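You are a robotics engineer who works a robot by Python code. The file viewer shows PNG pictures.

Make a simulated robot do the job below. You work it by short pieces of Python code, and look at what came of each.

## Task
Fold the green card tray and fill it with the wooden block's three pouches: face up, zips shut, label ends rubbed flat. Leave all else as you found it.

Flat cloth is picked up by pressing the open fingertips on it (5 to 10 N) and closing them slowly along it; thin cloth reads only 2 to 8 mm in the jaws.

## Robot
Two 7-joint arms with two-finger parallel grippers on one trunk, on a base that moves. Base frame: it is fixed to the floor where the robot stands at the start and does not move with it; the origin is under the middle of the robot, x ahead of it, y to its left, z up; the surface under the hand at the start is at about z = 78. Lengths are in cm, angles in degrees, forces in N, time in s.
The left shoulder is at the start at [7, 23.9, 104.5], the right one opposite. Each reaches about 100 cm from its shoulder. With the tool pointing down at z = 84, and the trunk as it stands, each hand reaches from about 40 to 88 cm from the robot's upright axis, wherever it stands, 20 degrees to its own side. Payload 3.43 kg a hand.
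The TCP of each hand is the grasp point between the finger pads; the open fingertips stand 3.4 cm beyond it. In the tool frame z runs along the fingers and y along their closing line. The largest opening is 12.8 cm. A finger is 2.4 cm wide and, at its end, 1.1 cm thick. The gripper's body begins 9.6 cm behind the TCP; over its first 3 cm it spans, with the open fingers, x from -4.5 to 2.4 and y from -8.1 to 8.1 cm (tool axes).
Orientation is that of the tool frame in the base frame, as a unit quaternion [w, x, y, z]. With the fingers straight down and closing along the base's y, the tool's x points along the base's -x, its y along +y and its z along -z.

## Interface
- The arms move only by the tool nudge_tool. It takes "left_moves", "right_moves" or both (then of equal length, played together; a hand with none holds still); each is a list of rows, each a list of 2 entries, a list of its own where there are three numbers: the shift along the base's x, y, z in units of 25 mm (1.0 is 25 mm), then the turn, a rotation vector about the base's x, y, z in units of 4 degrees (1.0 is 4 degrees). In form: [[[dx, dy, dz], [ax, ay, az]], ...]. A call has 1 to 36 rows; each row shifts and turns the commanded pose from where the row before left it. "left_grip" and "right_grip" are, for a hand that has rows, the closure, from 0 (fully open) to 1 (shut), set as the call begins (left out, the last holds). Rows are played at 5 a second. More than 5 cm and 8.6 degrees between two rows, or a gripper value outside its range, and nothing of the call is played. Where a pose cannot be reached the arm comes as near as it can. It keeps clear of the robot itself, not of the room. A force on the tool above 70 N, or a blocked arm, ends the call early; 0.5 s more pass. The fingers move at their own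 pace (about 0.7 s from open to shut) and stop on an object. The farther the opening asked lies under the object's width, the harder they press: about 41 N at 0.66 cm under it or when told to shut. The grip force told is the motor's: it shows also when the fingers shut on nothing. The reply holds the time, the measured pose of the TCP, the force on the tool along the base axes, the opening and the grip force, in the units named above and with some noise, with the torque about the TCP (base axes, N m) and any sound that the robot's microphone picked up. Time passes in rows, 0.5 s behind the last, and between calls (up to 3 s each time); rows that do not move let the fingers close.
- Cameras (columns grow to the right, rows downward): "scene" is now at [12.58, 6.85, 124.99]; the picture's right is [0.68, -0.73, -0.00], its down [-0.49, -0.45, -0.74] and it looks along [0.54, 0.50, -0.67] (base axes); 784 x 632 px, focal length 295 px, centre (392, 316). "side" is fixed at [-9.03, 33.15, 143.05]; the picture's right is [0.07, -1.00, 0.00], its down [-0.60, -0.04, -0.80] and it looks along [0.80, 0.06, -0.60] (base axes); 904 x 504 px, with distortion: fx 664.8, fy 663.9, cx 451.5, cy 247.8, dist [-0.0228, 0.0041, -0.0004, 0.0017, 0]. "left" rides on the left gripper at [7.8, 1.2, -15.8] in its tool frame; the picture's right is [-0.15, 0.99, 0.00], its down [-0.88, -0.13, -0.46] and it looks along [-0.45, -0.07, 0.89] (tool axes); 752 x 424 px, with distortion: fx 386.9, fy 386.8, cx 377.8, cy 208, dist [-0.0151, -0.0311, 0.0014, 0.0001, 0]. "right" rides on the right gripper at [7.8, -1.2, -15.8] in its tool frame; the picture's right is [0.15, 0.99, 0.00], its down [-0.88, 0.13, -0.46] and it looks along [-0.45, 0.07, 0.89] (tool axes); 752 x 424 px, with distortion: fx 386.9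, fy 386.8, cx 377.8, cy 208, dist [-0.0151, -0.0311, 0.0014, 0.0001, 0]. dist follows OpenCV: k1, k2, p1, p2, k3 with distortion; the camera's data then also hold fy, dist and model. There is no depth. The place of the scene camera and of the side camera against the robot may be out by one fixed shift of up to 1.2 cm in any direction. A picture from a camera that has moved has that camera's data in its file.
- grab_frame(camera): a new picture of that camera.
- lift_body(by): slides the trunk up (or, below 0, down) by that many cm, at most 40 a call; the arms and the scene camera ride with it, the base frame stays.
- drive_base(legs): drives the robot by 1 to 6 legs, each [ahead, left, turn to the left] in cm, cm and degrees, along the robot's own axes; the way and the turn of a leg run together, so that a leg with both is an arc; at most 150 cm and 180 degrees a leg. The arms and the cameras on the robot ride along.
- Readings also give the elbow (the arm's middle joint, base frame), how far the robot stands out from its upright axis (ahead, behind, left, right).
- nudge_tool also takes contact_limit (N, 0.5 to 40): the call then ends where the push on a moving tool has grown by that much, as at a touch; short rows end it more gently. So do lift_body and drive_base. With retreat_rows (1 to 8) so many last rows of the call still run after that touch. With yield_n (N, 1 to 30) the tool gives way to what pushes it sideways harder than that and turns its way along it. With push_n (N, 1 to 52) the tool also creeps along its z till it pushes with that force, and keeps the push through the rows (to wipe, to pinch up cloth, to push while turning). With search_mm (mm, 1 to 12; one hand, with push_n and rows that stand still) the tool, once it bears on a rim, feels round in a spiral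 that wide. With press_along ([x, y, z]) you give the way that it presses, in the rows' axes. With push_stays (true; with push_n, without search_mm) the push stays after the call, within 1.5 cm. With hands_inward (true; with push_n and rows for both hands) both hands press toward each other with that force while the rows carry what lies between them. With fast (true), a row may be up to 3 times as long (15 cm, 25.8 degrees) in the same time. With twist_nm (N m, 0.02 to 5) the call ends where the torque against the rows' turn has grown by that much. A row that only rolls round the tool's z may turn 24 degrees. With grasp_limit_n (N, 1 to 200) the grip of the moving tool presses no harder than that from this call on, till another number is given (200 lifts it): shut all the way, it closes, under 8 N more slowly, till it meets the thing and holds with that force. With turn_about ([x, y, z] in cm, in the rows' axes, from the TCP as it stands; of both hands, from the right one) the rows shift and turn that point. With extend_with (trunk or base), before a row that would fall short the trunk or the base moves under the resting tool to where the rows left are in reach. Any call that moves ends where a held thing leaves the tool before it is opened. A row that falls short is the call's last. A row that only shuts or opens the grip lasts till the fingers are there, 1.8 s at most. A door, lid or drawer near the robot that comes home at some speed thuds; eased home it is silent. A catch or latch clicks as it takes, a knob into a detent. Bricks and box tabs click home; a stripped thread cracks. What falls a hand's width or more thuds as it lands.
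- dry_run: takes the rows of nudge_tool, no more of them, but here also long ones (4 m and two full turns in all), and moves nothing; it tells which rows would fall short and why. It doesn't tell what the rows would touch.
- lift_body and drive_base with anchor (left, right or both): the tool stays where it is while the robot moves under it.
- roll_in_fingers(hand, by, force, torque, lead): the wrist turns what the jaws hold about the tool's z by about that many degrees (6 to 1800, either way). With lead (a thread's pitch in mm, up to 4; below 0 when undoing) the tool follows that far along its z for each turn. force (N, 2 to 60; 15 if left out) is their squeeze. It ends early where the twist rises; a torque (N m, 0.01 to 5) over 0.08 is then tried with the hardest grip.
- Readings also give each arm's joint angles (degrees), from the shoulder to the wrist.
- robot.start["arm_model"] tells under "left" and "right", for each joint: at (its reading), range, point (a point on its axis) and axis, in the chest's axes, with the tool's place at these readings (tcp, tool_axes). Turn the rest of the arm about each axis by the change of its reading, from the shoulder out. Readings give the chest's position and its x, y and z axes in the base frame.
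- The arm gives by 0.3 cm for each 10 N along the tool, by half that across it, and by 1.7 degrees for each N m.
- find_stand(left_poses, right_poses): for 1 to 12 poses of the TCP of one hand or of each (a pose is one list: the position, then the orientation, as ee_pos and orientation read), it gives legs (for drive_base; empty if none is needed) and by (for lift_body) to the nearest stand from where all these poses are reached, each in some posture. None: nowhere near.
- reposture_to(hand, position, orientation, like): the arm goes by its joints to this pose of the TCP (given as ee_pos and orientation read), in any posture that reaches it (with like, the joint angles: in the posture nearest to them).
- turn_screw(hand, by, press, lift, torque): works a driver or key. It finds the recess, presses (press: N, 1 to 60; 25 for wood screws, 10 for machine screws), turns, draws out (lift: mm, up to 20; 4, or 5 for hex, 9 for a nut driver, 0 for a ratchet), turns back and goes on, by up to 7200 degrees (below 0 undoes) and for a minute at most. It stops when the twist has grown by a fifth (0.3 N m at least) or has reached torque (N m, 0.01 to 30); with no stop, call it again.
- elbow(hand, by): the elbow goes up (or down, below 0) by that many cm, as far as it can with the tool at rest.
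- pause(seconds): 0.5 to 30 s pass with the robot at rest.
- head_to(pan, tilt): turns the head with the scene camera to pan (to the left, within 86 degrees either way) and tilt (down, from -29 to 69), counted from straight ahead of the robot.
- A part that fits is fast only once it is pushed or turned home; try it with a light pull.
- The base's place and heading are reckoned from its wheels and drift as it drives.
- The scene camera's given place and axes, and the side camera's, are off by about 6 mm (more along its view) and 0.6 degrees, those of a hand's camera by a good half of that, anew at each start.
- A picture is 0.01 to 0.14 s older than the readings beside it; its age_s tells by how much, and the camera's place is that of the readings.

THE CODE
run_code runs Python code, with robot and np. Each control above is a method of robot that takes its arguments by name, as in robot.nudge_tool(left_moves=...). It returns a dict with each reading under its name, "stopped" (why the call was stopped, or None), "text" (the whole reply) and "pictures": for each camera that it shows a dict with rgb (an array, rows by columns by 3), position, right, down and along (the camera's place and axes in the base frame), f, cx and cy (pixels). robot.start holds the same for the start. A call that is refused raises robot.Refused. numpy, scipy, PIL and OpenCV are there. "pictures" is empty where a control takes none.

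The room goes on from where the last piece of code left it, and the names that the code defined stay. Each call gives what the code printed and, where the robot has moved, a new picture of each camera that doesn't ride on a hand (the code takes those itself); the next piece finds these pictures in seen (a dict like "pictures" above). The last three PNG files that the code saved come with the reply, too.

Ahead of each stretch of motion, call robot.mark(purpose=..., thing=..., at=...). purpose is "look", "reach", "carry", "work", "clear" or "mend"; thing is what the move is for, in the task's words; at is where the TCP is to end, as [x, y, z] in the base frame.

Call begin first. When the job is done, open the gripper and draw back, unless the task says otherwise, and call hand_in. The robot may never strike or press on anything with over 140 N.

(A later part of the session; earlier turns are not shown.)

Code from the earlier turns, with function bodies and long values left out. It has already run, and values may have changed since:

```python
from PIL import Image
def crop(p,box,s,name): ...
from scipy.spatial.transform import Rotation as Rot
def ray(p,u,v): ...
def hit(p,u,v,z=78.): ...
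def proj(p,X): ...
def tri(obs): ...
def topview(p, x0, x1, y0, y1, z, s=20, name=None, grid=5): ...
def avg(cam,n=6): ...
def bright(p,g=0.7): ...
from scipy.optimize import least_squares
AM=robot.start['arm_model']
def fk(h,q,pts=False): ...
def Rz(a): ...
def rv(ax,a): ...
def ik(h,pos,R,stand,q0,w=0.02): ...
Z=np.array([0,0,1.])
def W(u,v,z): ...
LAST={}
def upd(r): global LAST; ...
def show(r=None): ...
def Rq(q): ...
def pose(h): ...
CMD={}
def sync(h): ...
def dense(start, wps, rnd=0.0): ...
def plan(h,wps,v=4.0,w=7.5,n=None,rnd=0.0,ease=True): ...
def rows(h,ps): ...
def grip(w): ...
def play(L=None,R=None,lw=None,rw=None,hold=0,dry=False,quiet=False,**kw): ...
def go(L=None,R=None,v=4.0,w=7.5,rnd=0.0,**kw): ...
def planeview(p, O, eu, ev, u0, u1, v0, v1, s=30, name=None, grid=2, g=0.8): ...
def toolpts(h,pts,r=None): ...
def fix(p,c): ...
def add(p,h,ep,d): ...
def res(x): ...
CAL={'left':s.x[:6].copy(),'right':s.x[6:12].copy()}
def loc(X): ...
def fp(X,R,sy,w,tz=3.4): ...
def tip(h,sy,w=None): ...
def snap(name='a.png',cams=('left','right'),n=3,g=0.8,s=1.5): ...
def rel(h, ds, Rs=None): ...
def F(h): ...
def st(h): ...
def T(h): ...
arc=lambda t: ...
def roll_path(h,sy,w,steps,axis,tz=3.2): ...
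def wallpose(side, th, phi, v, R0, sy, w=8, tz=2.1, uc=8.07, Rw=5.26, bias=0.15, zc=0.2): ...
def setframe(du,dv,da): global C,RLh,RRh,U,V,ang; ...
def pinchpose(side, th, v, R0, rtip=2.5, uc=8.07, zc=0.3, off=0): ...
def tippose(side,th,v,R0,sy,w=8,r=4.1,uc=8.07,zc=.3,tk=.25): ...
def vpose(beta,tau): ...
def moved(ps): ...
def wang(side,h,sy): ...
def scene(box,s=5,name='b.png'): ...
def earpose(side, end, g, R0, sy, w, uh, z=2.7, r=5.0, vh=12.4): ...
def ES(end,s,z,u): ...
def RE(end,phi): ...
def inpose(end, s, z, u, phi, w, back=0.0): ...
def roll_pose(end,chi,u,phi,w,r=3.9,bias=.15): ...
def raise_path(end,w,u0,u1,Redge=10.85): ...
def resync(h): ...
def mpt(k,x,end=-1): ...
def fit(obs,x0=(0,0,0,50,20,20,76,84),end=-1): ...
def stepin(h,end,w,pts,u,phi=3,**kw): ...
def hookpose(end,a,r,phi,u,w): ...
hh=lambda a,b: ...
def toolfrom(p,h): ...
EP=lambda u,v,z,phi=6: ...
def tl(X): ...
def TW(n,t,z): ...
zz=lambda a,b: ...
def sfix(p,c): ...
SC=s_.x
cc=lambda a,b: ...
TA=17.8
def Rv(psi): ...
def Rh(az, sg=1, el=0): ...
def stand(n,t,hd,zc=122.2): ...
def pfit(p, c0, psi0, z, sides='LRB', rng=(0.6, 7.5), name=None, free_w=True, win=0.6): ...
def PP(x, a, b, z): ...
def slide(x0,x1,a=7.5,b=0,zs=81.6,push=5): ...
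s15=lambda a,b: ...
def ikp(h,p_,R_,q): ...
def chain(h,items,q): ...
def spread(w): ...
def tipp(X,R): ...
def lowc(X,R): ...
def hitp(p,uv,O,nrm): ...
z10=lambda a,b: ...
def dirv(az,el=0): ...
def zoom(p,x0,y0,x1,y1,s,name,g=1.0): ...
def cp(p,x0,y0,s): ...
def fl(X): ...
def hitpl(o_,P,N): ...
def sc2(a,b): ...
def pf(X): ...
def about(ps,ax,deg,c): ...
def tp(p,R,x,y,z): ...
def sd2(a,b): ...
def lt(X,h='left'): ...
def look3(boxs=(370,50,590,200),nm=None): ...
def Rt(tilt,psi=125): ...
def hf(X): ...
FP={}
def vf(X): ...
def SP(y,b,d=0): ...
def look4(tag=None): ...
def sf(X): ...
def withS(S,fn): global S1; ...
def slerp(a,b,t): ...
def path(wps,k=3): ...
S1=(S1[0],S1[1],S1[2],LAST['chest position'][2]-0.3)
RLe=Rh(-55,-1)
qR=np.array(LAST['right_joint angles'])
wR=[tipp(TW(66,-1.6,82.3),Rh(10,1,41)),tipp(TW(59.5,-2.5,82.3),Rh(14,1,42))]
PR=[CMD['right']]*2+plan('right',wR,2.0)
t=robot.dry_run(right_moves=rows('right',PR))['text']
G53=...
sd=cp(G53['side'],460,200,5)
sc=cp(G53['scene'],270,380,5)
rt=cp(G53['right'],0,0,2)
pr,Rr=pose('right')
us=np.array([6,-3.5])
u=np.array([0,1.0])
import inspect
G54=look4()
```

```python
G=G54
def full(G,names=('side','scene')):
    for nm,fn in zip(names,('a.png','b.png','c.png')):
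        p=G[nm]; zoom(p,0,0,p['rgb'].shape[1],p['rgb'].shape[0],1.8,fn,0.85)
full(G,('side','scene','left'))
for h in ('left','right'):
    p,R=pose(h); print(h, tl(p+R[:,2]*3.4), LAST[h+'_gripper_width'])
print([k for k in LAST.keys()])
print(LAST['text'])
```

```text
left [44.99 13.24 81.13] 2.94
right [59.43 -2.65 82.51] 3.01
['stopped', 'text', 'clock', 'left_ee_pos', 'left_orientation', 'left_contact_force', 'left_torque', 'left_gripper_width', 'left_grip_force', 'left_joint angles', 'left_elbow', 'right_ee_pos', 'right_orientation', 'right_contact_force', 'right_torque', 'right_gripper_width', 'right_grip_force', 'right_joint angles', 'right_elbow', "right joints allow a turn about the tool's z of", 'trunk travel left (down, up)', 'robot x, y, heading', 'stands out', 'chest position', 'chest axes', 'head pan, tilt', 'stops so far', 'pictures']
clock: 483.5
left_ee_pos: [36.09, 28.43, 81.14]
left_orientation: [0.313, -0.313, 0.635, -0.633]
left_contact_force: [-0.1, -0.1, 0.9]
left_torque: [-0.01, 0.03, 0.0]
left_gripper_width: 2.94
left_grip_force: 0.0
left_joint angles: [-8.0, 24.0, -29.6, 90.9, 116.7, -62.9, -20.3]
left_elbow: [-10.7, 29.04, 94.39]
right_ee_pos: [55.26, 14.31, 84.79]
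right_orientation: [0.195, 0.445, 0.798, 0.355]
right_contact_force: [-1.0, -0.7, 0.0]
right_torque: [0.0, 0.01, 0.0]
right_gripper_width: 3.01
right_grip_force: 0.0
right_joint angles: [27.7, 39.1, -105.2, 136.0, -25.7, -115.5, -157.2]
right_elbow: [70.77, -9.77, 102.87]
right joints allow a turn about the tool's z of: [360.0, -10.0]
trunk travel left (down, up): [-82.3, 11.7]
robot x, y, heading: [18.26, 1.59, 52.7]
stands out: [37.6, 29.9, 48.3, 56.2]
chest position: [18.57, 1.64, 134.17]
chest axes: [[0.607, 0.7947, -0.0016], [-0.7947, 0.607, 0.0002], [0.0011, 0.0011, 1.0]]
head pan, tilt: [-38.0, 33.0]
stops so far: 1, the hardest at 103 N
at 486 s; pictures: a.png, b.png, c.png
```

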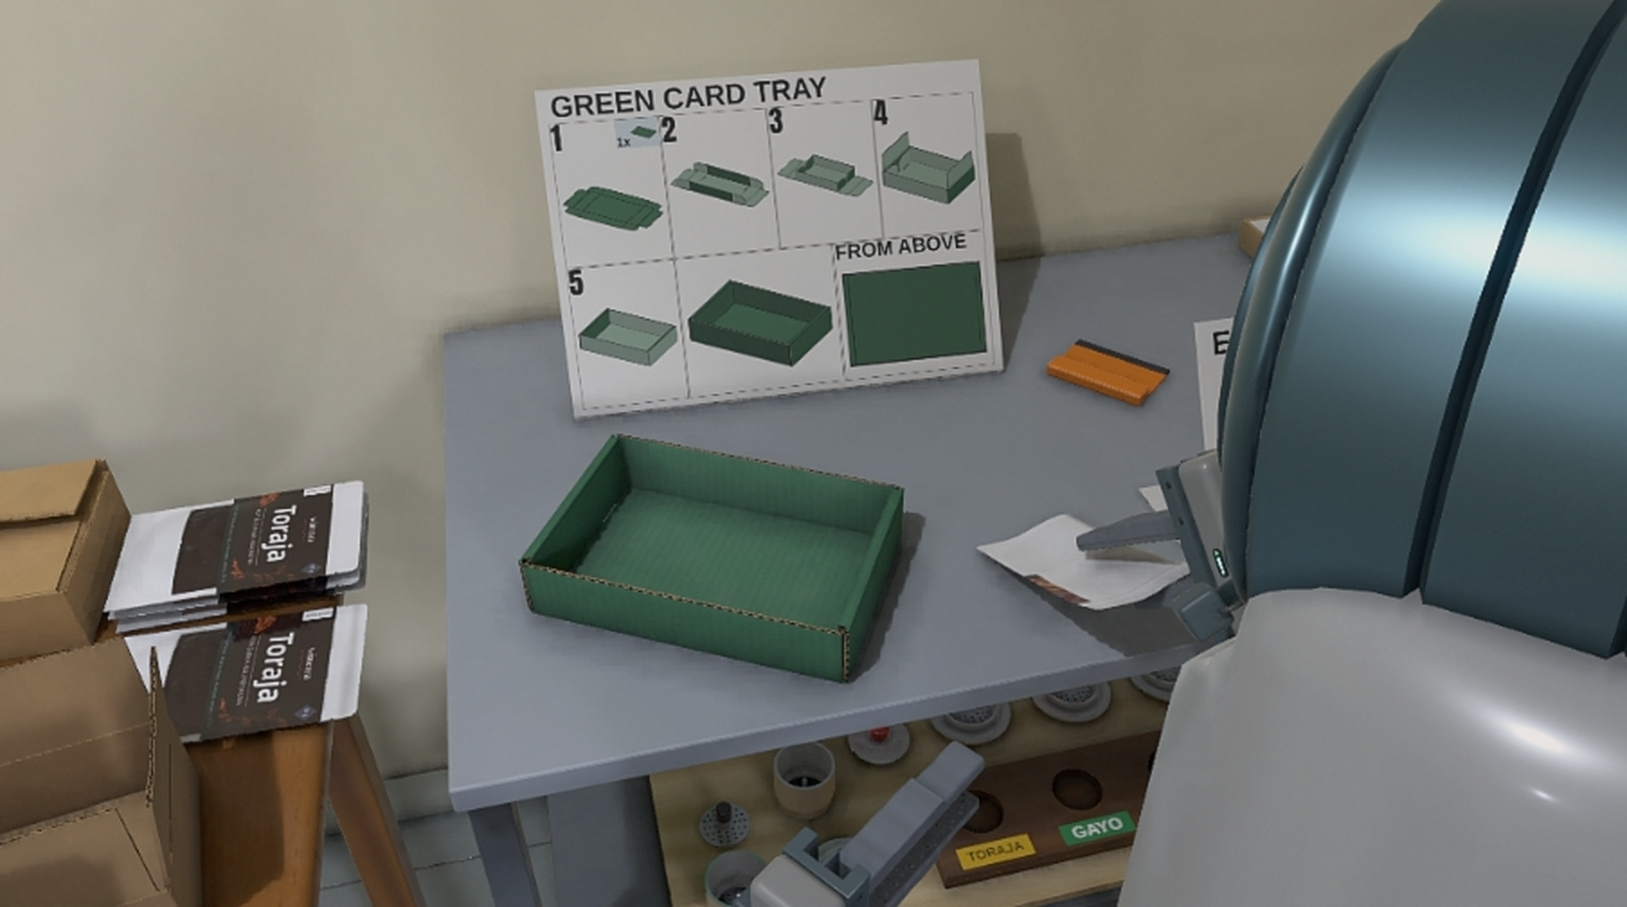

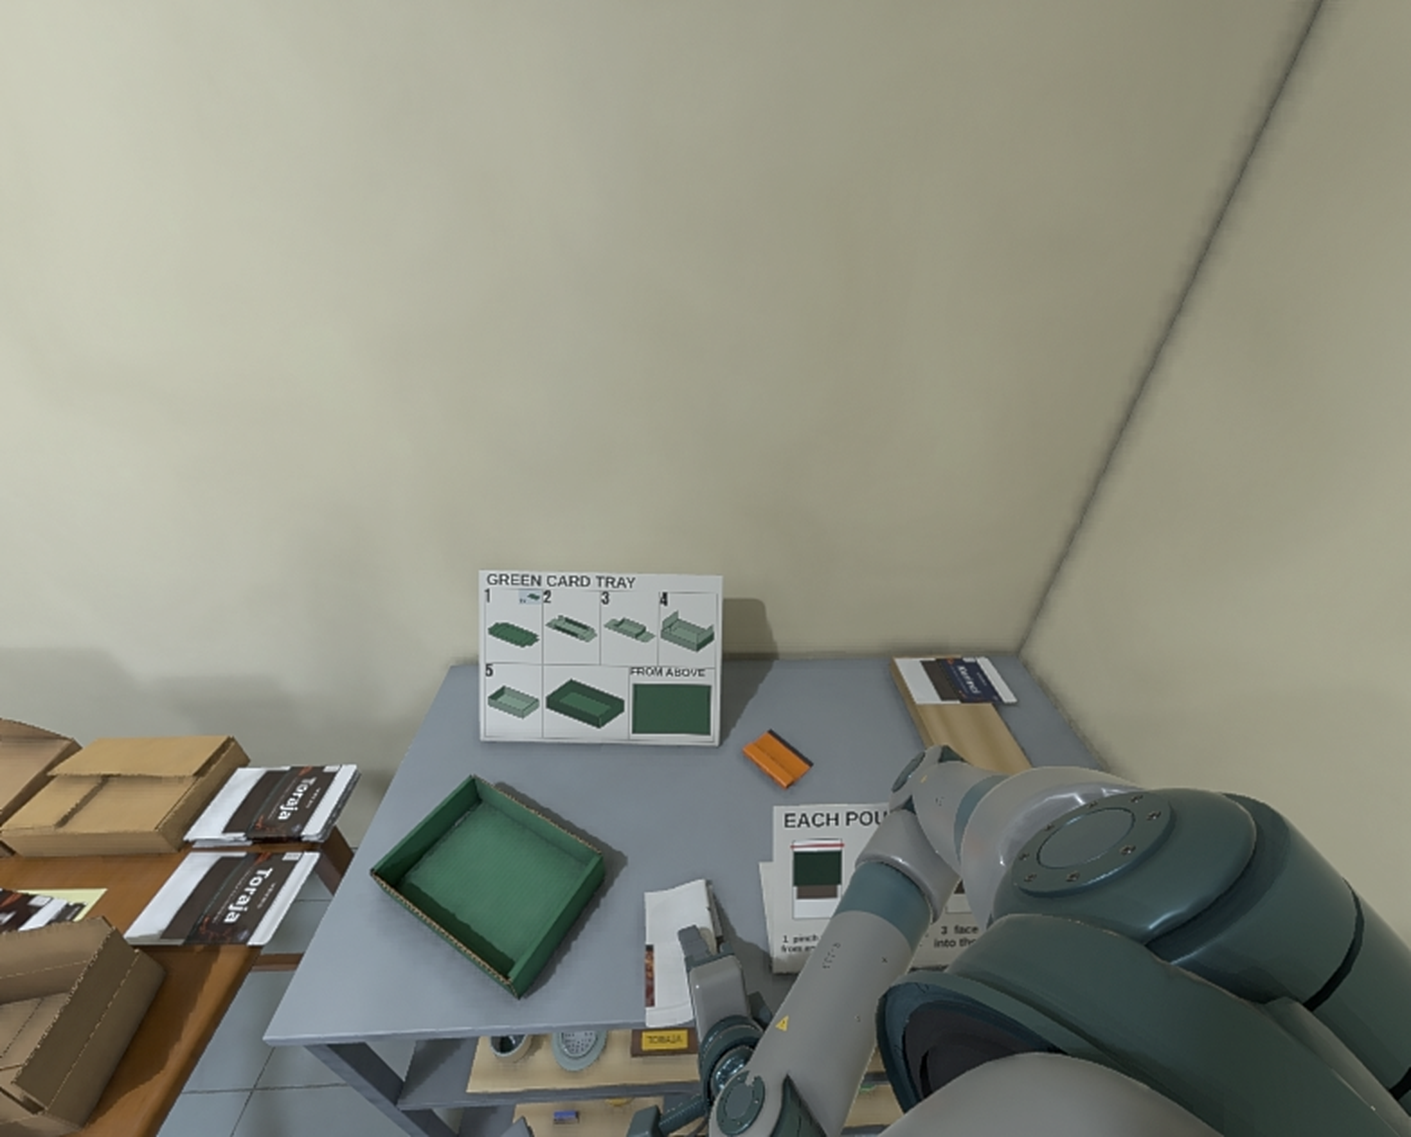

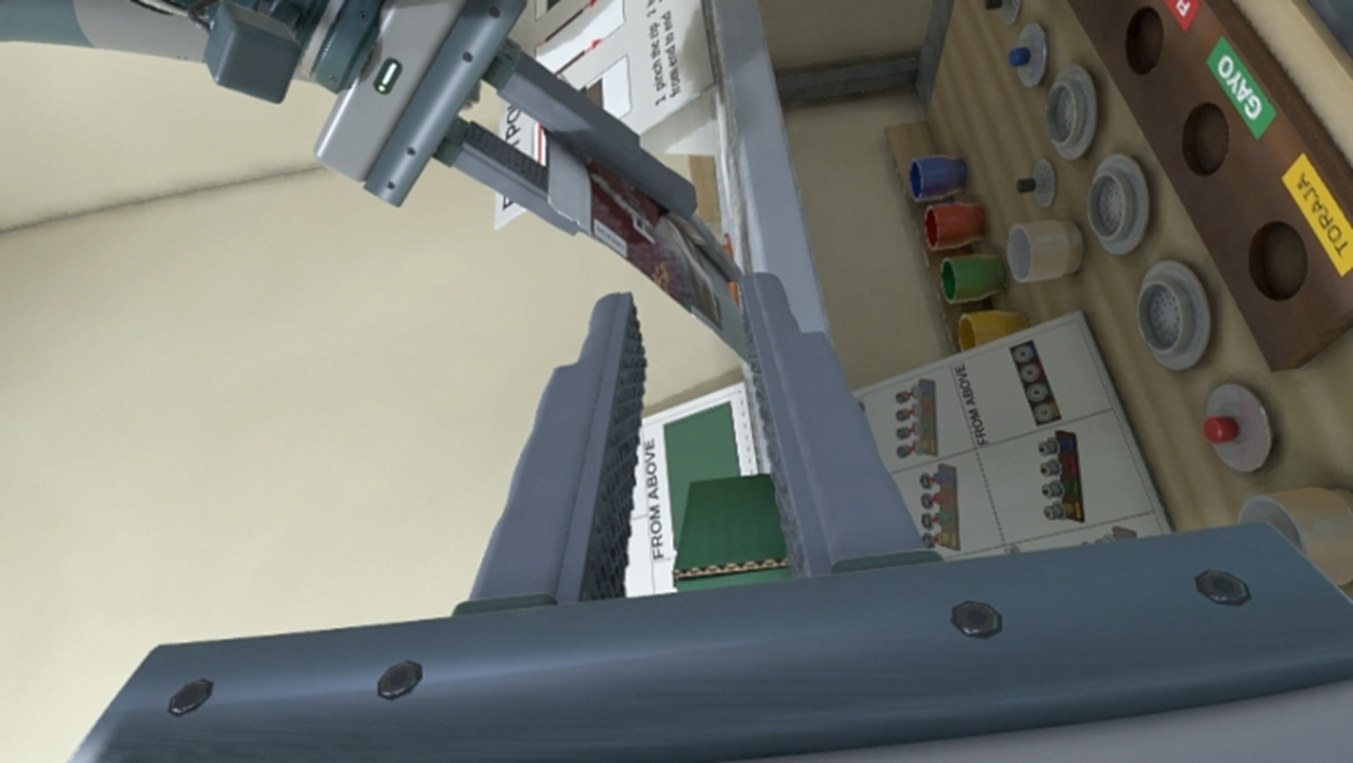

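```python
G['scene']=sfix(avg('scene',4),SC)
zoom(G['scene'],330,470,450,600,8,'a.png',0.9)
zoom(G['side'],520,240,700,370,7,'b.png',0.8)
zoom(G['left'],270,40,450,220,6,'c.png',0.7)
print(SC, us, u)
```

```text
[ 1.32  0.82 -2.34 -0.26 -0.15 -0.5 ] [ 6.  -3.5] [0. 1.]
at 486 s; pictures: a.png, b.png, c.png
```

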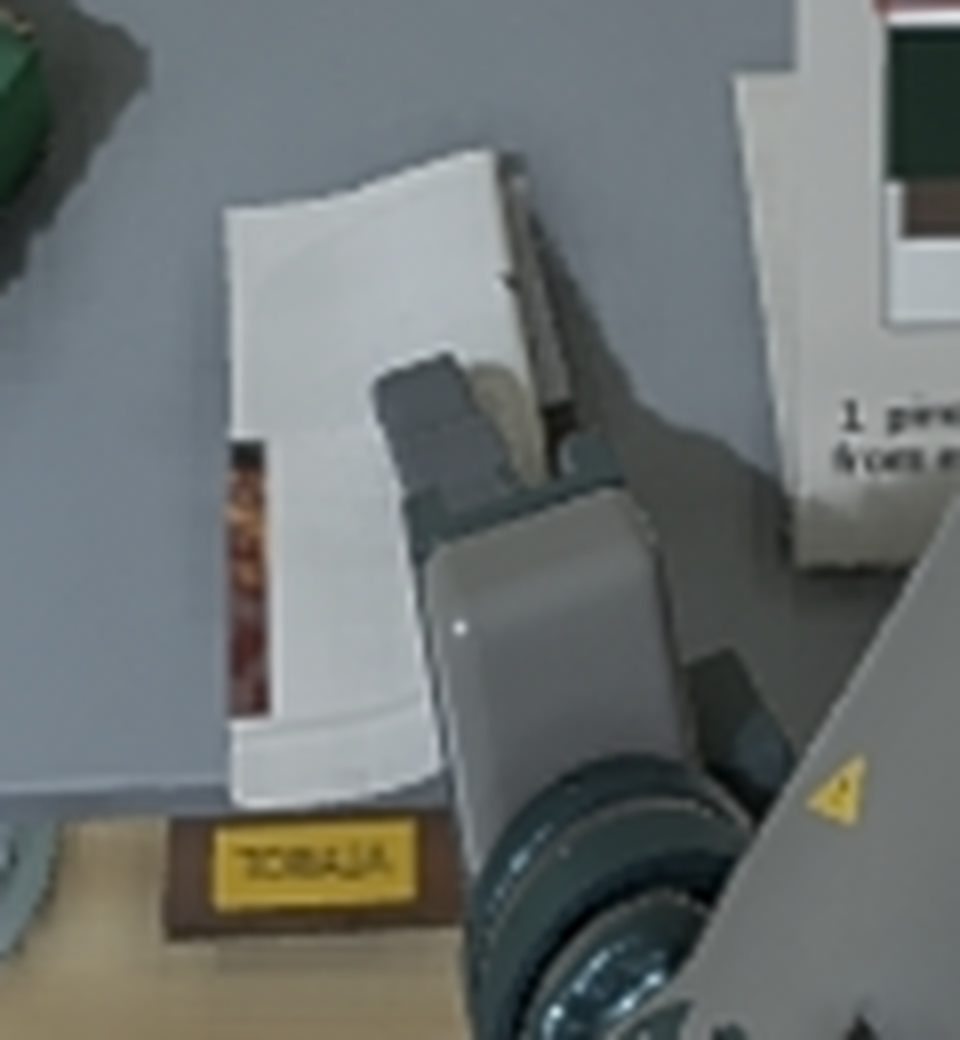

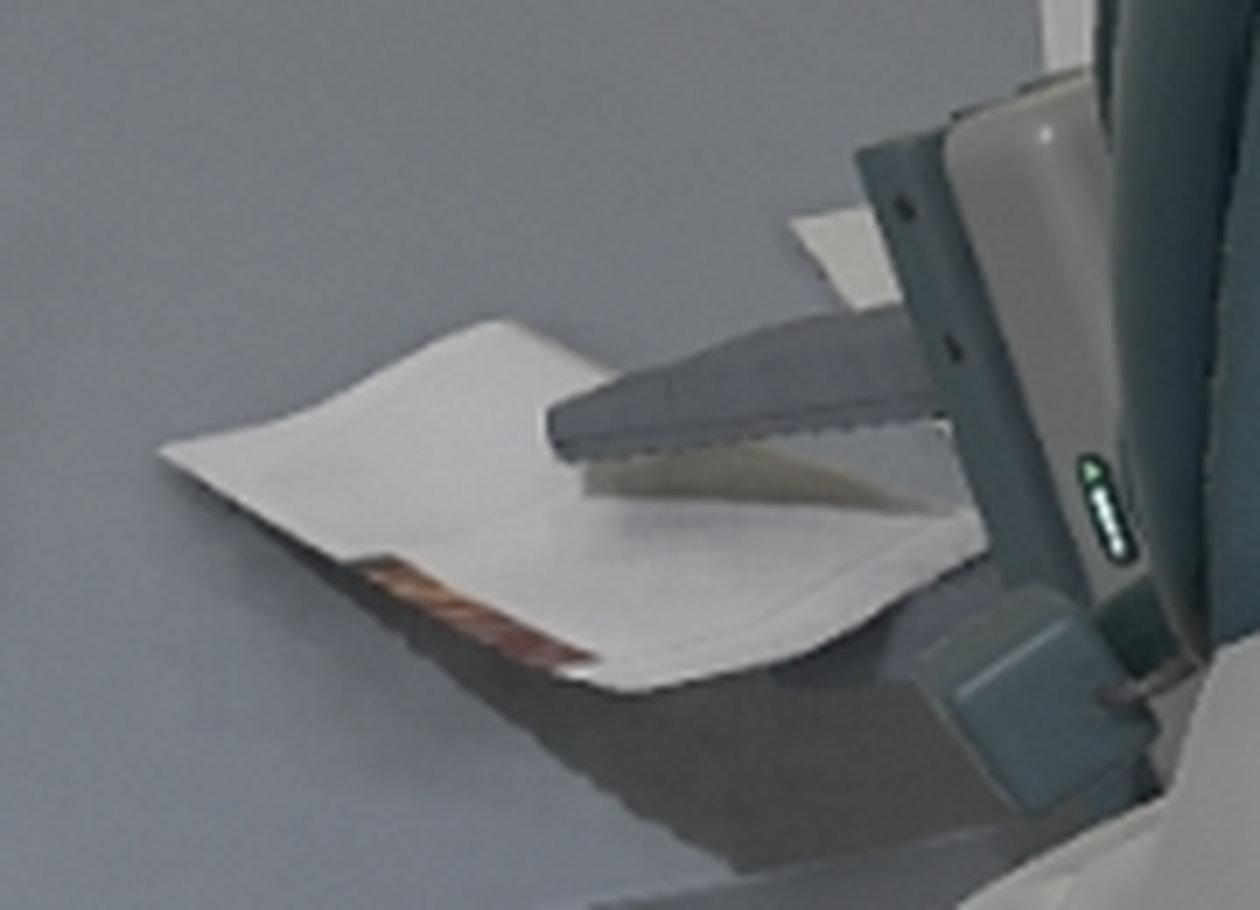

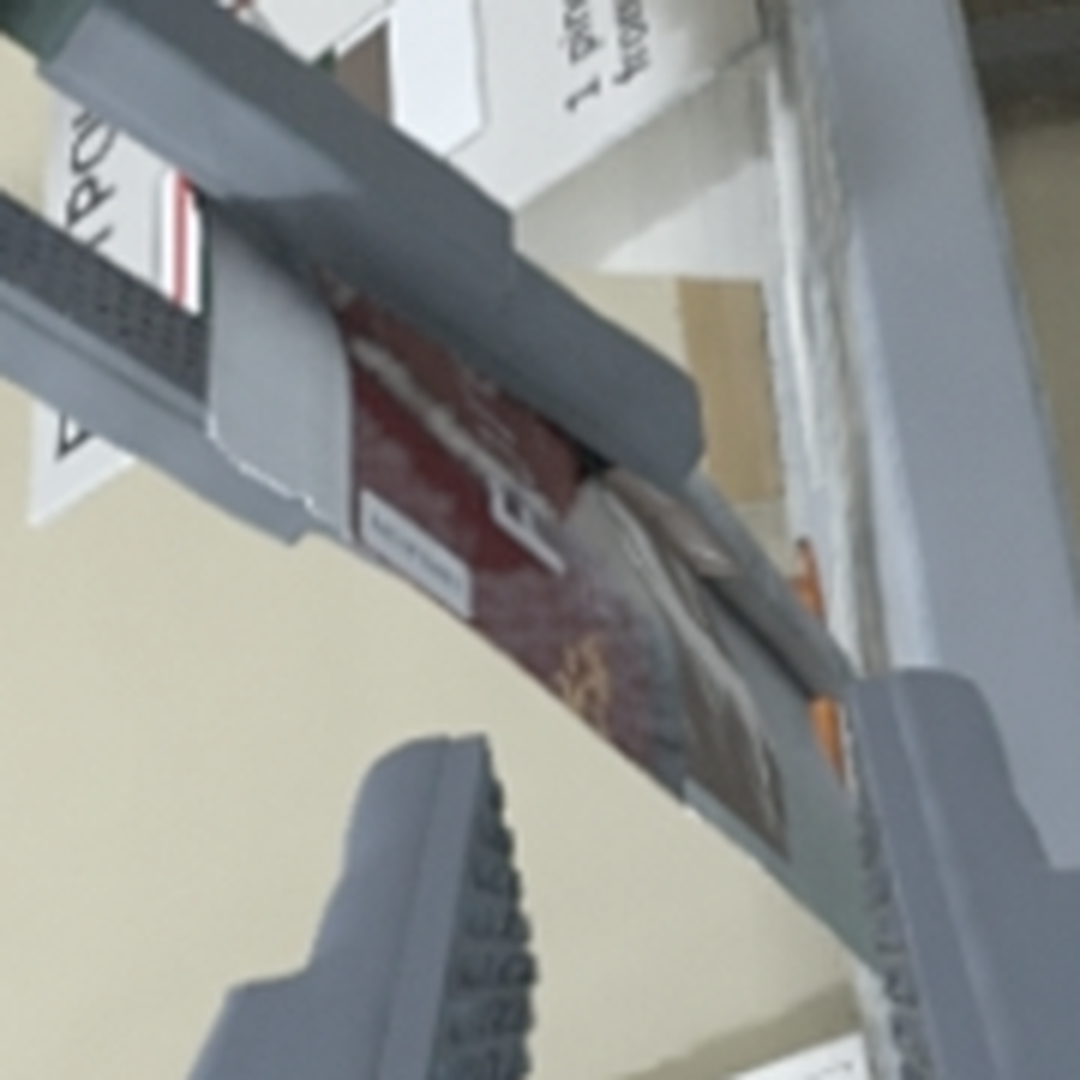

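```python
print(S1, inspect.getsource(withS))
sd=cp(G['side'],520,240,7); sc=cp(G['scene'],330,470,8); lc=cp(G['left'],270,40,6)
for nm,a,b,c in [('zipB',(632,692),(238,806),(212,432)),('labtop',(562,672),(229,716),(352,540)),('labbot',(340,562),(230,441),(688,785))]:
    p,x,y=sc(*b)
    X,e=tri([sd2(*a),(p,x-1.5,y-3),lc(*c)]); print(nm,tl(X),e)
    X,e=tri([sd2(*a),lc(*c)]); print('   ',tl(X),e, proj(p,X)-[x,y])
def TD(n,t,z): return Rz(TA)@np.array([n,t,z],float)
def Rplane(az,N,sg):
    N=N/np.linalg.norm(N); d=TD(np.cos(np.radians(az)),np.sin(np.radians(az)),0); z=d-Z*(d@N)/N[2]; z/=np.linalg.norm(z); y=sg*N; return np.array([np.cross(y,z),y,z]).T
Rp=Rplane(-55,TD(np.sin(np.radians(30)),0,np.cos(np.radians(30))),-1)
cB=TW(50.5,2.1,87.9)
P1=tipp(cB+Rp[:,2]*3.6+TD(0.4,0.2,-0.25),Rp); P0=(P1[0]-Rp[:,2]*6,Rp)
qL=np.array(LAST['left_joint angles']); qR=np.array(LAST['right_joint angles'])
qL1=chain('left',[('P0',*P0),('P1',*P1)],qL)
S0=list(S1); 
def standback(d,dz=0): 
    S=list(S0); S[0]-=d*np.cos(np.radians(S0[2])); S[1]-=d*np.sin(np.radians(S0[2])); S[3]+=dz; return S
S1=standback(12)
print('back 12')
q=chain('left',[('P1',*P1),('lowB',*tipp(TW(52.4,-0.6,78.4),RLe)),('zipA',*tipp(TW(52.4,-8.5,78.4),RLe))],qL1)
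pr,Rr=CMD['right']
q=chain('right',[('now',pr,Rr),('out',pr-Rr[:,2]*12+TD(0,-2,0),Rr)],qR)
for psi in (90,-90):
    print(psi); chain('right',path([(pr-Rr[:,2]*12+TD(0,-2,0),Rr),tipp(TW(57,-3,84),Rv(psi))],4)+[('B',*tipp(TW(57,3,78.3),Rv(psi))),('A',*tipp(TW(57,-8,78.3),Rv(psi)))],q)
S1=S0
```

```text
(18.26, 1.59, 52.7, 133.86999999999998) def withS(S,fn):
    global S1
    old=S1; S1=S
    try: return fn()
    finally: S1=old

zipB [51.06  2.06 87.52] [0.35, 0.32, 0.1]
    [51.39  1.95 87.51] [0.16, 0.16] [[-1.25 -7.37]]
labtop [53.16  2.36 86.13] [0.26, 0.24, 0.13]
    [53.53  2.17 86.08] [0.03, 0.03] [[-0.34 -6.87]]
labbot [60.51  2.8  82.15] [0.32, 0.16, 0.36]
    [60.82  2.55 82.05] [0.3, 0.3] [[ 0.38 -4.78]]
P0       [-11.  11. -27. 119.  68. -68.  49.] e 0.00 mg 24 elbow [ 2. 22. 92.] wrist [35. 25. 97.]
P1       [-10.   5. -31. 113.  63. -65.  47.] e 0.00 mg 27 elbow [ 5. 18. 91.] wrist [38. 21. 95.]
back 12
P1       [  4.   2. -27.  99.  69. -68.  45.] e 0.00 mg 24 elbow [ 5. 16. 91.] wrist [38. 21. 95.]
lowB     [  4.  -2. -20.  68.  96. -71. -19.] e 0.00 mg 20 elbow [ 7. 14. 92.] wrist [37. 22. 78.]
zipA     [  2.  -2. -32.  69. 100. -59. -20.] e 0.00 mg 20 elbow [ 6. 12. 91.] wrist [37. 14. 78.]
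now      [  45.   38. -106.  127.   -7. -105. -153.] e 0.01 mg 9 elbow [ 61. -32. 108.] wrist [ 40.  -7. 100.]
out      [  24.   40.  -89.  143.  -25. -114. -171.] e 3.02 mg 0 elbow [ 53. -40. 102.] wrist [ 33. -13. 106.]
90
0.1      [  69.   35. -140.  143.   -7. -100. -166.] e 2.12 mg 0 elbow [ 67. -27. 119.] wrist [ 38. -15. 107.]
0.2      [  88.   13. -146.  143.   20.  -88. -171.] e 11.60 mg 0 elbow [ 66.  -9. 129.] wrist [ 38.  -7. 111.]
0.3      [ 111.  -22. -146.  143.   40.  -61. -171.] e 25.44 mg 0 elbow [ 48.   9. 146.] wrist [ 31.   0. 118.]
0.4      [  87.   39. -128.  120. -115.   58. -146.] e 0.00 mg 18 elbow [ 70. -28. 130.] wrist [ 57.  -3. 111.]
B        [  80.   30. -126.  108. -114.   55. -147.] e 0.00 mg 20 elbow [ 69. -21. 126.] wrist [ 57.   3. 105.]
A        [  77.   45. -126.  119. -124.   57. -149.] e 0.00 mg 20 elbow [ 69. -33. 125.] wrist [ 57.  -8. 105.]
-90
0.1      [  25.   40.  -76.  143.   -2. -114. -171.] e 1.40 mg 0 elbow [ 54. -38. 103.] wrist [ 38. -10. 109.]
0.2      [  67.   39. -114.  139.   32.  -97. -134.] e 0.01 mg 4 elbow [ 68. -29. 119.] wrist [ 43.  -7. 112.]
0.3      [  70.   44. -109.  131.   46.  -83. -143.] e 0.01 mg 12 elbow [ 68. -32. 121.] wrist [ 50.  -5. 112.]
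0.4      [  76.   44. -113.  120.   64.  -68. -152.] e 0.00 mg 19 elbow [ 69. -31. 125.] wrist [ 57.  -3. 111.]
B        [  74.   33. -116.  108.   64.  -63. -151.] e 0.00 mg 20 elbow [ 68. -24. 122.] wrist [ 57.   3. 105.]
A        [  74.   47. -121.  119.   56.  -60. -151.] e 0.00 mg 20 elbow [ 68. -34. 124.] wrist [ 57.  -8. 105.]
at 486 s; pictures: none, as the robot has not moved
```

```python
def fam(h,p_,R_,S,q3s=(-130,-110,-90,-70,-50,-30,-10,10),show_all=False):
    x,y,hd,zc=S; B=Rz(hd); pl=B.T@(np.array(p_)-[x,y,zc]); Rl=B.T@R_
    rg=np.array(AM[h]['range'])
    for q3 in q3s:
        sols=[]
        for q0 in ([30,30,110,60,-70,0],[30,30,110,-60,-70,0],[30,30,110,60,70,0],[30,30,110,-60,70,0],[30,30,110,0,-70,150],[30,30,110,0,70,150]):
            def f(v):
                T,Rt=fk(h,np.r_[v[:2],q3,v[2:]]); return np.r_[T-pl,30*Rot.from_matrix(Rt@Rl.T).as_rotvec()]
            s=least_squares(f,q0,max_nfev=60)
            if np.linalg.norm(s.fun)>0.05: continue
            q=(np.r_[s.x[:2],q3,s.x[2:]]+180)%360-180
            if any(np.abs(q-o).max()<2 for o in sols): continue
            sols.append(q)
        for q in sols:
            mg=np.min(np.minimum(q-rg[:,0],rg[:,1]-q))
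            if mg>(-15 if show_all else 0):
                pp=fk(h,q,True)[2]; print('   ',q.round(0),'mg %.0f'%mg,'elbow',tl(B@pp[3]+[x,y,zc]).round(0))
SB=standback(14)
for nm,ps in [('now',(pr,Rr)),('vert-90',tipp(TW(57,-3,78.3),Rv(-90))),('vert90',tipp(TW(57,-3,78.3),Rv(90))),('lay',tipp(TW(52,-5,78.4),Rh(45,-1))),('gayo',tipp(TW(71.5,-62.5,81.6),Rh(0,1,22)))]:
    print(nm); fam('right',*ps,SB,show_all=True)
```

```text
now
    [  66.   30. -130.  125.    7. -102. -131.] mg 13 elbow [ 65. -24. 116.]
    [  66.   30. -130.  125. -173.  102.   49.] mg -9 elbow [ 65. -24. 116.]
    [  51.   37. -110.  125.  177.  103.   31.] mg -13 elbow [ 61. -32. 110.]
    [  51.   37. -110.  125.   -3. -103. -149.] mg 12 elbow [ 61. -32. 110.]
    [  35.   39.  -90.  125.  -11. -101. -165.] mg 7 elbow [ 56. -37. 105.]
    [ 35.  39. -90. 125. 169. 101.  15.] mg -5 elbow [ 56. -37. 105.]
    [ 19.  37. -70. 125. 162.  97.  -0.] mg 2 elbow [ 50. -40. 100.]
    [ 19.  37. -70. 125. -18. -97. 180.] mg -8 elbow [ 50. -40. 100.]
    [  4.  30. -50. 125. 156.  91. -17.] mg 8 elbow [ 41. -41.  96.]
    [  4.  30. -50. 125. -24. -91. 163.] mg 9 elbow [ 41. -41.  96.]
    [ -9.  16. -30. 125. -29. -81. 143.] mg 19 elbow [ 29. -38.  92.]
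    [ -9.  16. -30. 125. 151.  81. -37.] mg 13 elbow [ 29. -38.  92.]
    [-17.  -7. -10. 125. -30. -66. 116.] mg 16 elbow [ 15. -29.  92.]
    [-17.  -7. -10. 125. 150.  66. -64.] mg 14 elbow [ 15. -29.  92.]
    [-17. -31.  10. 125. -23. -52.  85.] mg -8 elbow [  7. -15.  98.]
    [-17. -31.  10. 125. 157.  52. -95.] mg -8 elbow [  7. -15.  98.]
vert-90
    [  82.   36. -130.  111.   64.  -52. -148.] mg 17 elbow [ 68. -26. 127.]
    [  82.   36. -130.  111. -116.   52.   32.] mg 17 elbow [ 68. -27. 127.]
    [  69.   42. -110.  111.   61.  -66. -157.] mg 15 elbow [ 66. -32. 121.]
    [  69.   42. -110.  111. -119.   66.   23.] mg 33 elbow [ 66. -32. 121.]
    [  54.   44.  -90.  111.   57.  -77. -164.] mg 8 elbow [ 63. -35. 115.]
    [  54.   44.  -90.  111. -123.   77.   16.] mg 33 elbow [ 63. -35. 115.]
    [  40.   42.  -70.  111.   51.  -88. -172.] mg 0 elbow [ 59. -37. 109.]
    [  40.   42.  -70.  111. -129.   88.    8.] mg 27 elbow [ 59. -37. 109.]
    [ 26.  36. -50. 111.  43. -99. 178.] mg -6 elbow [ 54. -37. 102.]
    [  26.   36.  -50.  111. -137.   99.   -2.] mg 16 elbow [ 54. -37. 102.]
    [  15.   24.  -30.  111.   30. -110.  162.] mg 5 elbow [ 46. -34.  96.]
    [  15.   24.  -30.  111. -150.  110.  -18.] mg 5 elbow [ 46. -34.  96.]
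    [   8.    6.  -10.  111.    8. -118.  138.] mg -3 elbow [ 36. -26.  92.]
    [   8.    6.  -10.  111. -172.  118.  -42.] mg -8 elbow [ 36. -26.  92.]
    [   8.  -15.   10.  111.  -18. -116.  109.] mg -1 elbow [ 27. -14.  93.]
    [  8. -15.  10. 111. 162. 116. -71.] mg -1 elbow [ 27. -14.  93.]
vert90
    [  82.   36. -130.  111.   64.  -52.   32.] mg 17 elbow [ 68. -27. 127.]
    [  82.   36. -130.  111. -116.   52. -148.] mg 17 elbow [ 68. -27. 127.]
    [  69.   42. -110.  111.   61.  -66.   23.] mg 33 elbow [ 66. -32. 121.]
    [  69.   42. -110.  111. -119.   66. -157.] mg 15 elbow [ 66. -32. 121.]
    [ 54.  44. -90. 111.  57. -77.  16.] mg 33 elbow [ 63. -35. 115.]
    [  54.   44.  -90.  111. -123.   77. -164.] mg 8 elbow [ 63. -35. 115.]
    [ 40.  42. -70. 111.  51. -88.   8.] mg 27 elbow [ 59. -37. 109.]
    [  40.   42.  -70.  111. -129.   88. -172.] mg 0 elbow [ 59. -37. 109.]
    [ 26.  36. -50. 111.  43. -99.  -2.] mg 16 elbow [ 54. -37. 102.]
    [  26.   36.  -50.  111. -137.   99.  178.] mg -6 elbow [ 54. -37. 102.]
    [  15.   24.  -30.  111.   30. -110.  -18.] mg 5 elbow [ 46. -34.  96.]
    [  15.   24.  -30.  111. -150.  110.  162.] mg 5 elbow [ 46. -34.  96.]
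    [   8.    6.  -10.  111.    8. -118.  -42.] mg -3 elbow [ 36. -26.  92.]
    [   8.    6.  -10.  111. -172.  118.  138.] mg -8 elbow [ 36. -26.  92.]
    [   8.  -15.   10.  111.  -18. -116.  -71.] mg -1 elbow [ 27. -14.  93.]
    [  8. -15.  10. 111. 162. 116. 109.] mg -1 elbow [ 27. -14.  93.]
lay
    [  33.   35. -130.   97.  -71. -102.   41.] mg 13 elbow [ 54. -36. 102.]
    [  33.   35. -130.   97.  109.  102. -139.] mg 13 elbow [ 54. -36. 102.]
    [  21.   41. -110.   97.  -81.  -89.   37.] mg 26 elbow [ 50. -42. 101.]
    [  21.   41. -110.   97.   99.   89. -143.] mg 26 elbow [ 50. -42. 101.]
    [  8.  42. -90.  97. -89. -77.  36.] mg 38 elbow [ 45. -47. 100.]
    [   8.   42.  -90.   97.   91.   77. -144.] mg 28 elbow [ 45. -47. 100.]
    [ -5.  41. -70.  97. -98. -65.  37.] mg 47 elbow [ 39. -50.  99.]
    [  -5.   41.  -70.   97.   82.   65. -143.] mg 29 elbow [ 39. -50.  99.]
    [ -17.   35.  -50.   97. -109.  -51.   41.] mg 47 elbow [ 32. -51.  98.]
    [ -17.   35.  -50.   97.   71.   51. -139.] mg 33 elbow [ 32. -51.  98.]
    [ -27.   25.  -30.   97. -129.  -37.   52.] mg 35 elbow [ 23. -50.  97.]
    [ -27.   25.  -30.   97.   51.   37. -128.] mg 39 elbow [ 23. -50.  97.]
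    [-32.  10. -10.  97.   8.  27. -94.] mg 33 elbow [ 13. -45.  96.]
    [ -32.   10.  -10.   97. -172.  -27.   86.] mg -8 elbow [ 13. -45.  96.]
    [-32.  -7.  10.  97. 136. -34. 127.] mg 16 elbow [  6. -35.  96.]
    [-32.  -7.  10.  97. -44.  34. -53.] mg 16 elbow [  6. -35.  96.]
gayo
    [  31.   81. -130.   92.  130.   81.   88.] mg 17 elbow [ 52. -61. 125.]
    [  31.   81. -130.   92.  -50.  -81.  -92.] mg 17 elbow [ 52. -61. 125.]
    [  14.   83. -110.   92.  -52.  -78.  -94.] mg 37 elbow [ 51. -62. 125.]
    [  14.   83. -110.   92.  128.   78.   86.] mg 36 elbow [ 51. -62. 125.]
    [ -4.  83. -90.  92. -54. -76. -95.] mg 39 elbow [ 49. -63. 125.]
    [ -4.  83. -90.  92. 126.  76.  85.] mg 38 elbow [ 49. -63. 125.]
    [-21.  83. -70.  92. 125.  74.  83.] mg 39 elbow [ 48. -64. 125.]
    [-21.  83. -70.  92. -55. -74. -97.] mg 41 elbow [ 48. -64. 125.]
    [-38.  81. -50.  92. -57. -71. -99.] mg 28 elbow [ 46. -65. 125.]
    [-38.  81. -50.  92. 123.  71.  81.] mg 28 elbow [ 47. -65. 125.]
    [ -53.   78.  -30.   92.  -60.  -67. -102.] mg 13 elbow [ 44. -66. 125.]
    [-53.  78. -30.  92. 120.  67.  78.] mg 13 elbow [ 44. -66. 125.]
    [-64.  70. -10.  92. 114.  57.  73.] mg 2 elbow [ 39. -68. 124.]
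    [ -64.   70.  -10.   92.  -66.  -57. -107.] mg 2 elbow [ 39. -68. 124.]
    [-64.  54.  10.  92. 105.  38.  64.] mg 2 elbow [ 29. -69. 120.]
    [ -64.   54.   10.   92.  -75.  -38. -116.] mg 2 elbow [ 29. -69. 120.]
at 486 s; pictures: none, as the robot has not moved
```

```python
cB=TW(51.2,2.0,87.5)
P1=tipp(cB+Rp[:,2]*3.7+TD(0.3,0.15,-0.2),Rp); P0=(P1[0]-Rp[:,2]*6.5,Rp)
print(tl(P1[0]+Rp[:,2]*3.4))
sync('left'); sync('right') if False else None
robot.mark(purpose='reach',thing='Flores pouch, zip corner',at=list(map(float,P1[0])))
r=go(L=[P0,P1],v=2.5,w=6,rnd=2.0,lw=3.0,contact_limit=6)
def look5(sbox=(520,240,700,370),cbox=(330,470,450,600)):
    G={'side':avg('side',2),'scene':sfix(avg('scene',3),SC),'right':fix(avg('right',1),CAL['right']),'left':fix(avg('left',1),CAL['left'])}
    zoom(G['side'],*sbox,6,'b.png',0.8); zoom(G['scene'],*cbox,7,'c.png',0.9)
    im=np.hstack([G['right']['rgb'][0:330,230:520],G['left']['rgb'][0:330,220:510]]); Image.fromarray((255*(im/255.)**.8).astype(np.uint8)).resize((int(im.shape[1]*2.7),int(im.shape[0]*2.7)),Image.LANCZOS).save('a.png'); return G
G=look5()
```

```text
[53.51 -0.73 86.14]
t 494.2 stopped None
  left [48.8, 17.41, 87.29] [0.148, -0.505, 0.633, -0.567] F [-0.2, 0.1, 0.1] T [0.0, -0.01, -0.01] w 2.94 g 0.0 q [  1.  18. -50. 112.  65. -45.  58.] el [-3. 30. 93.]
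  right [55.29, 14.28, 84.77] [0.195, 0.445, 0.798, 0.355] F [-0.3, -0.4, 0.1] T [0.03, -0.01, 0.01] w 3.01 g 0.1 q [  28.   39. -105.  136.  -26. -116. -157.] el [ 71. -10. 103.]
  > left joints allow a turn about the tool's z of: [360.0, -130.0]
  > stops so far: 1, the hardest at 103 N
at 494 s; pictures: scene, side, b.png, c.png, a.png
```

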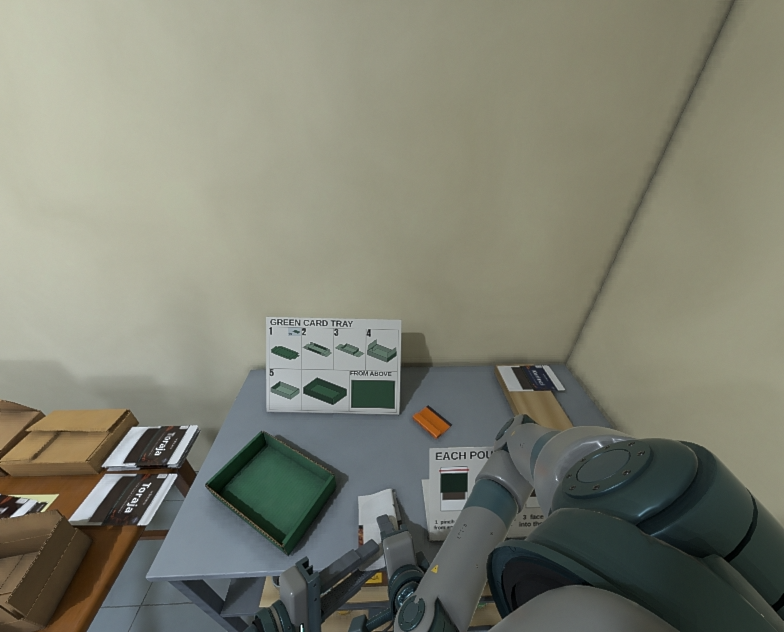

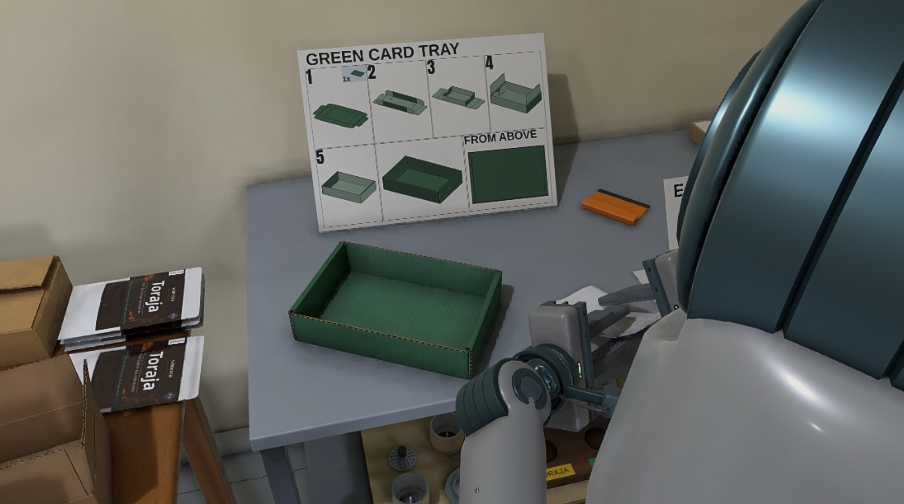

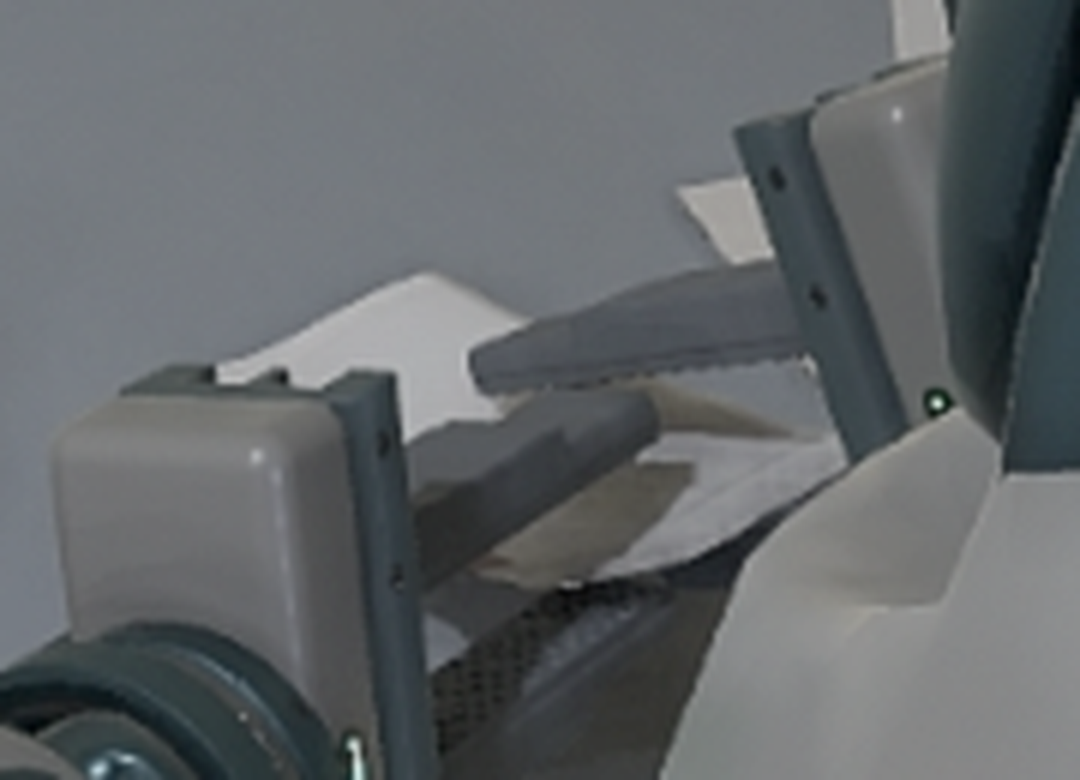

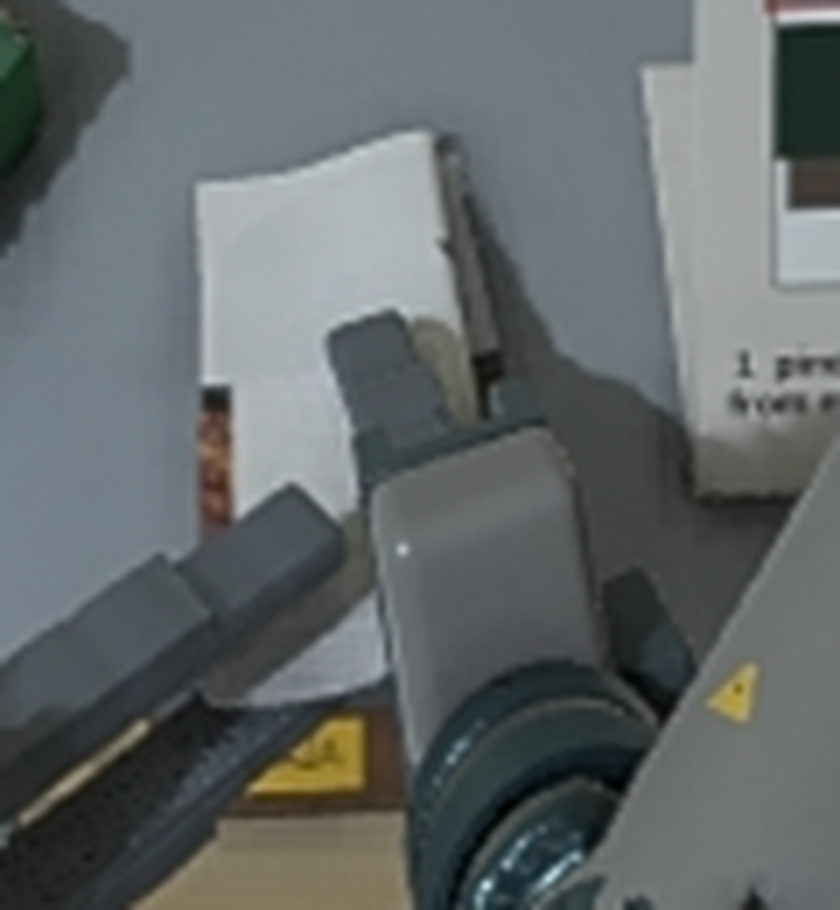

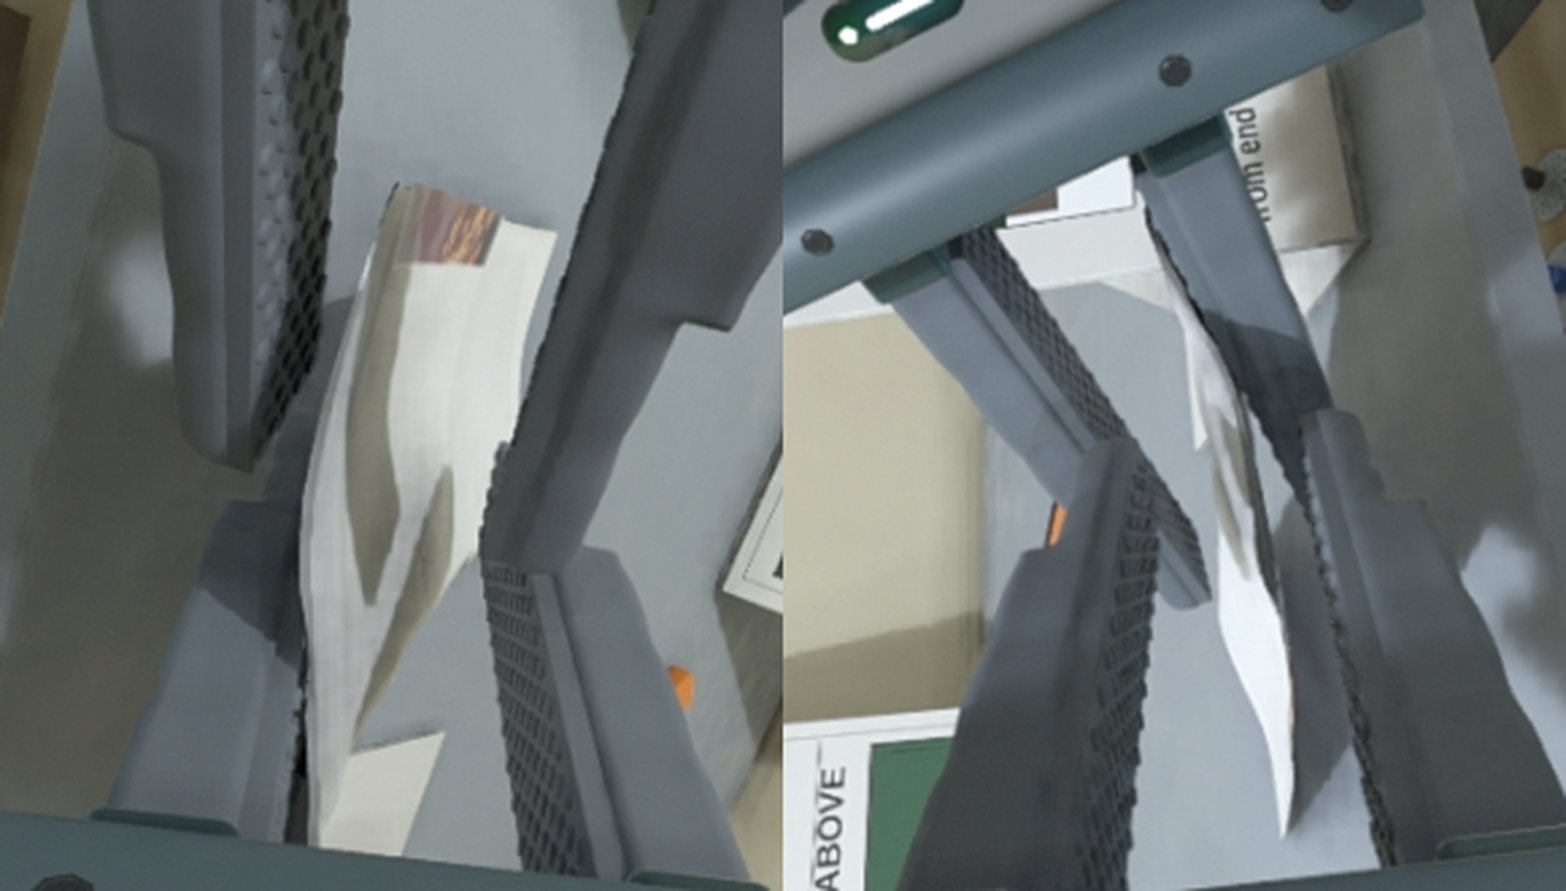

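```python
robot.mark(purpose='work',thing='Flores pouch, pinch the zip end',at=list(map(float,P1[0])))
r=play(L=[CMD['left']]*2,lw=0.9,quiet=True)
r=play(L=[CMD['left']]*3,lw=0,grasp_limit_n=8)
G=look5()
```

```text
t 496.6 stopped None
  left [48.82, 17.37, 87.25] [0.145, -0.507, 0.633, -0.567] F [-0.9, -0.6, 0.1] T [0.02, 0.03, 0.03] w 0.19 g 10.4 q [  1.  18. -50. 112.  65. -45.  58.] el [-3. 31. 93.]
  right [55.28, 14.28, 84.77] [0.195, 0.445, 0.798, 0.355] F [-0.5, -0.6, 0.1] T [0.02, 0.0, 0.0] w 3.01 g 0.1 q [  28.   39. -105.  136.  -26. -116. -157.] el [ 71. -10. 103.]
  > left joints allow a turn about the tool's z of: [360.0, -130.0]
  > stops so far: 1, the hardest at 103 N
at 497 s; pictures: scene, side, b.png, c.png, a.png
```

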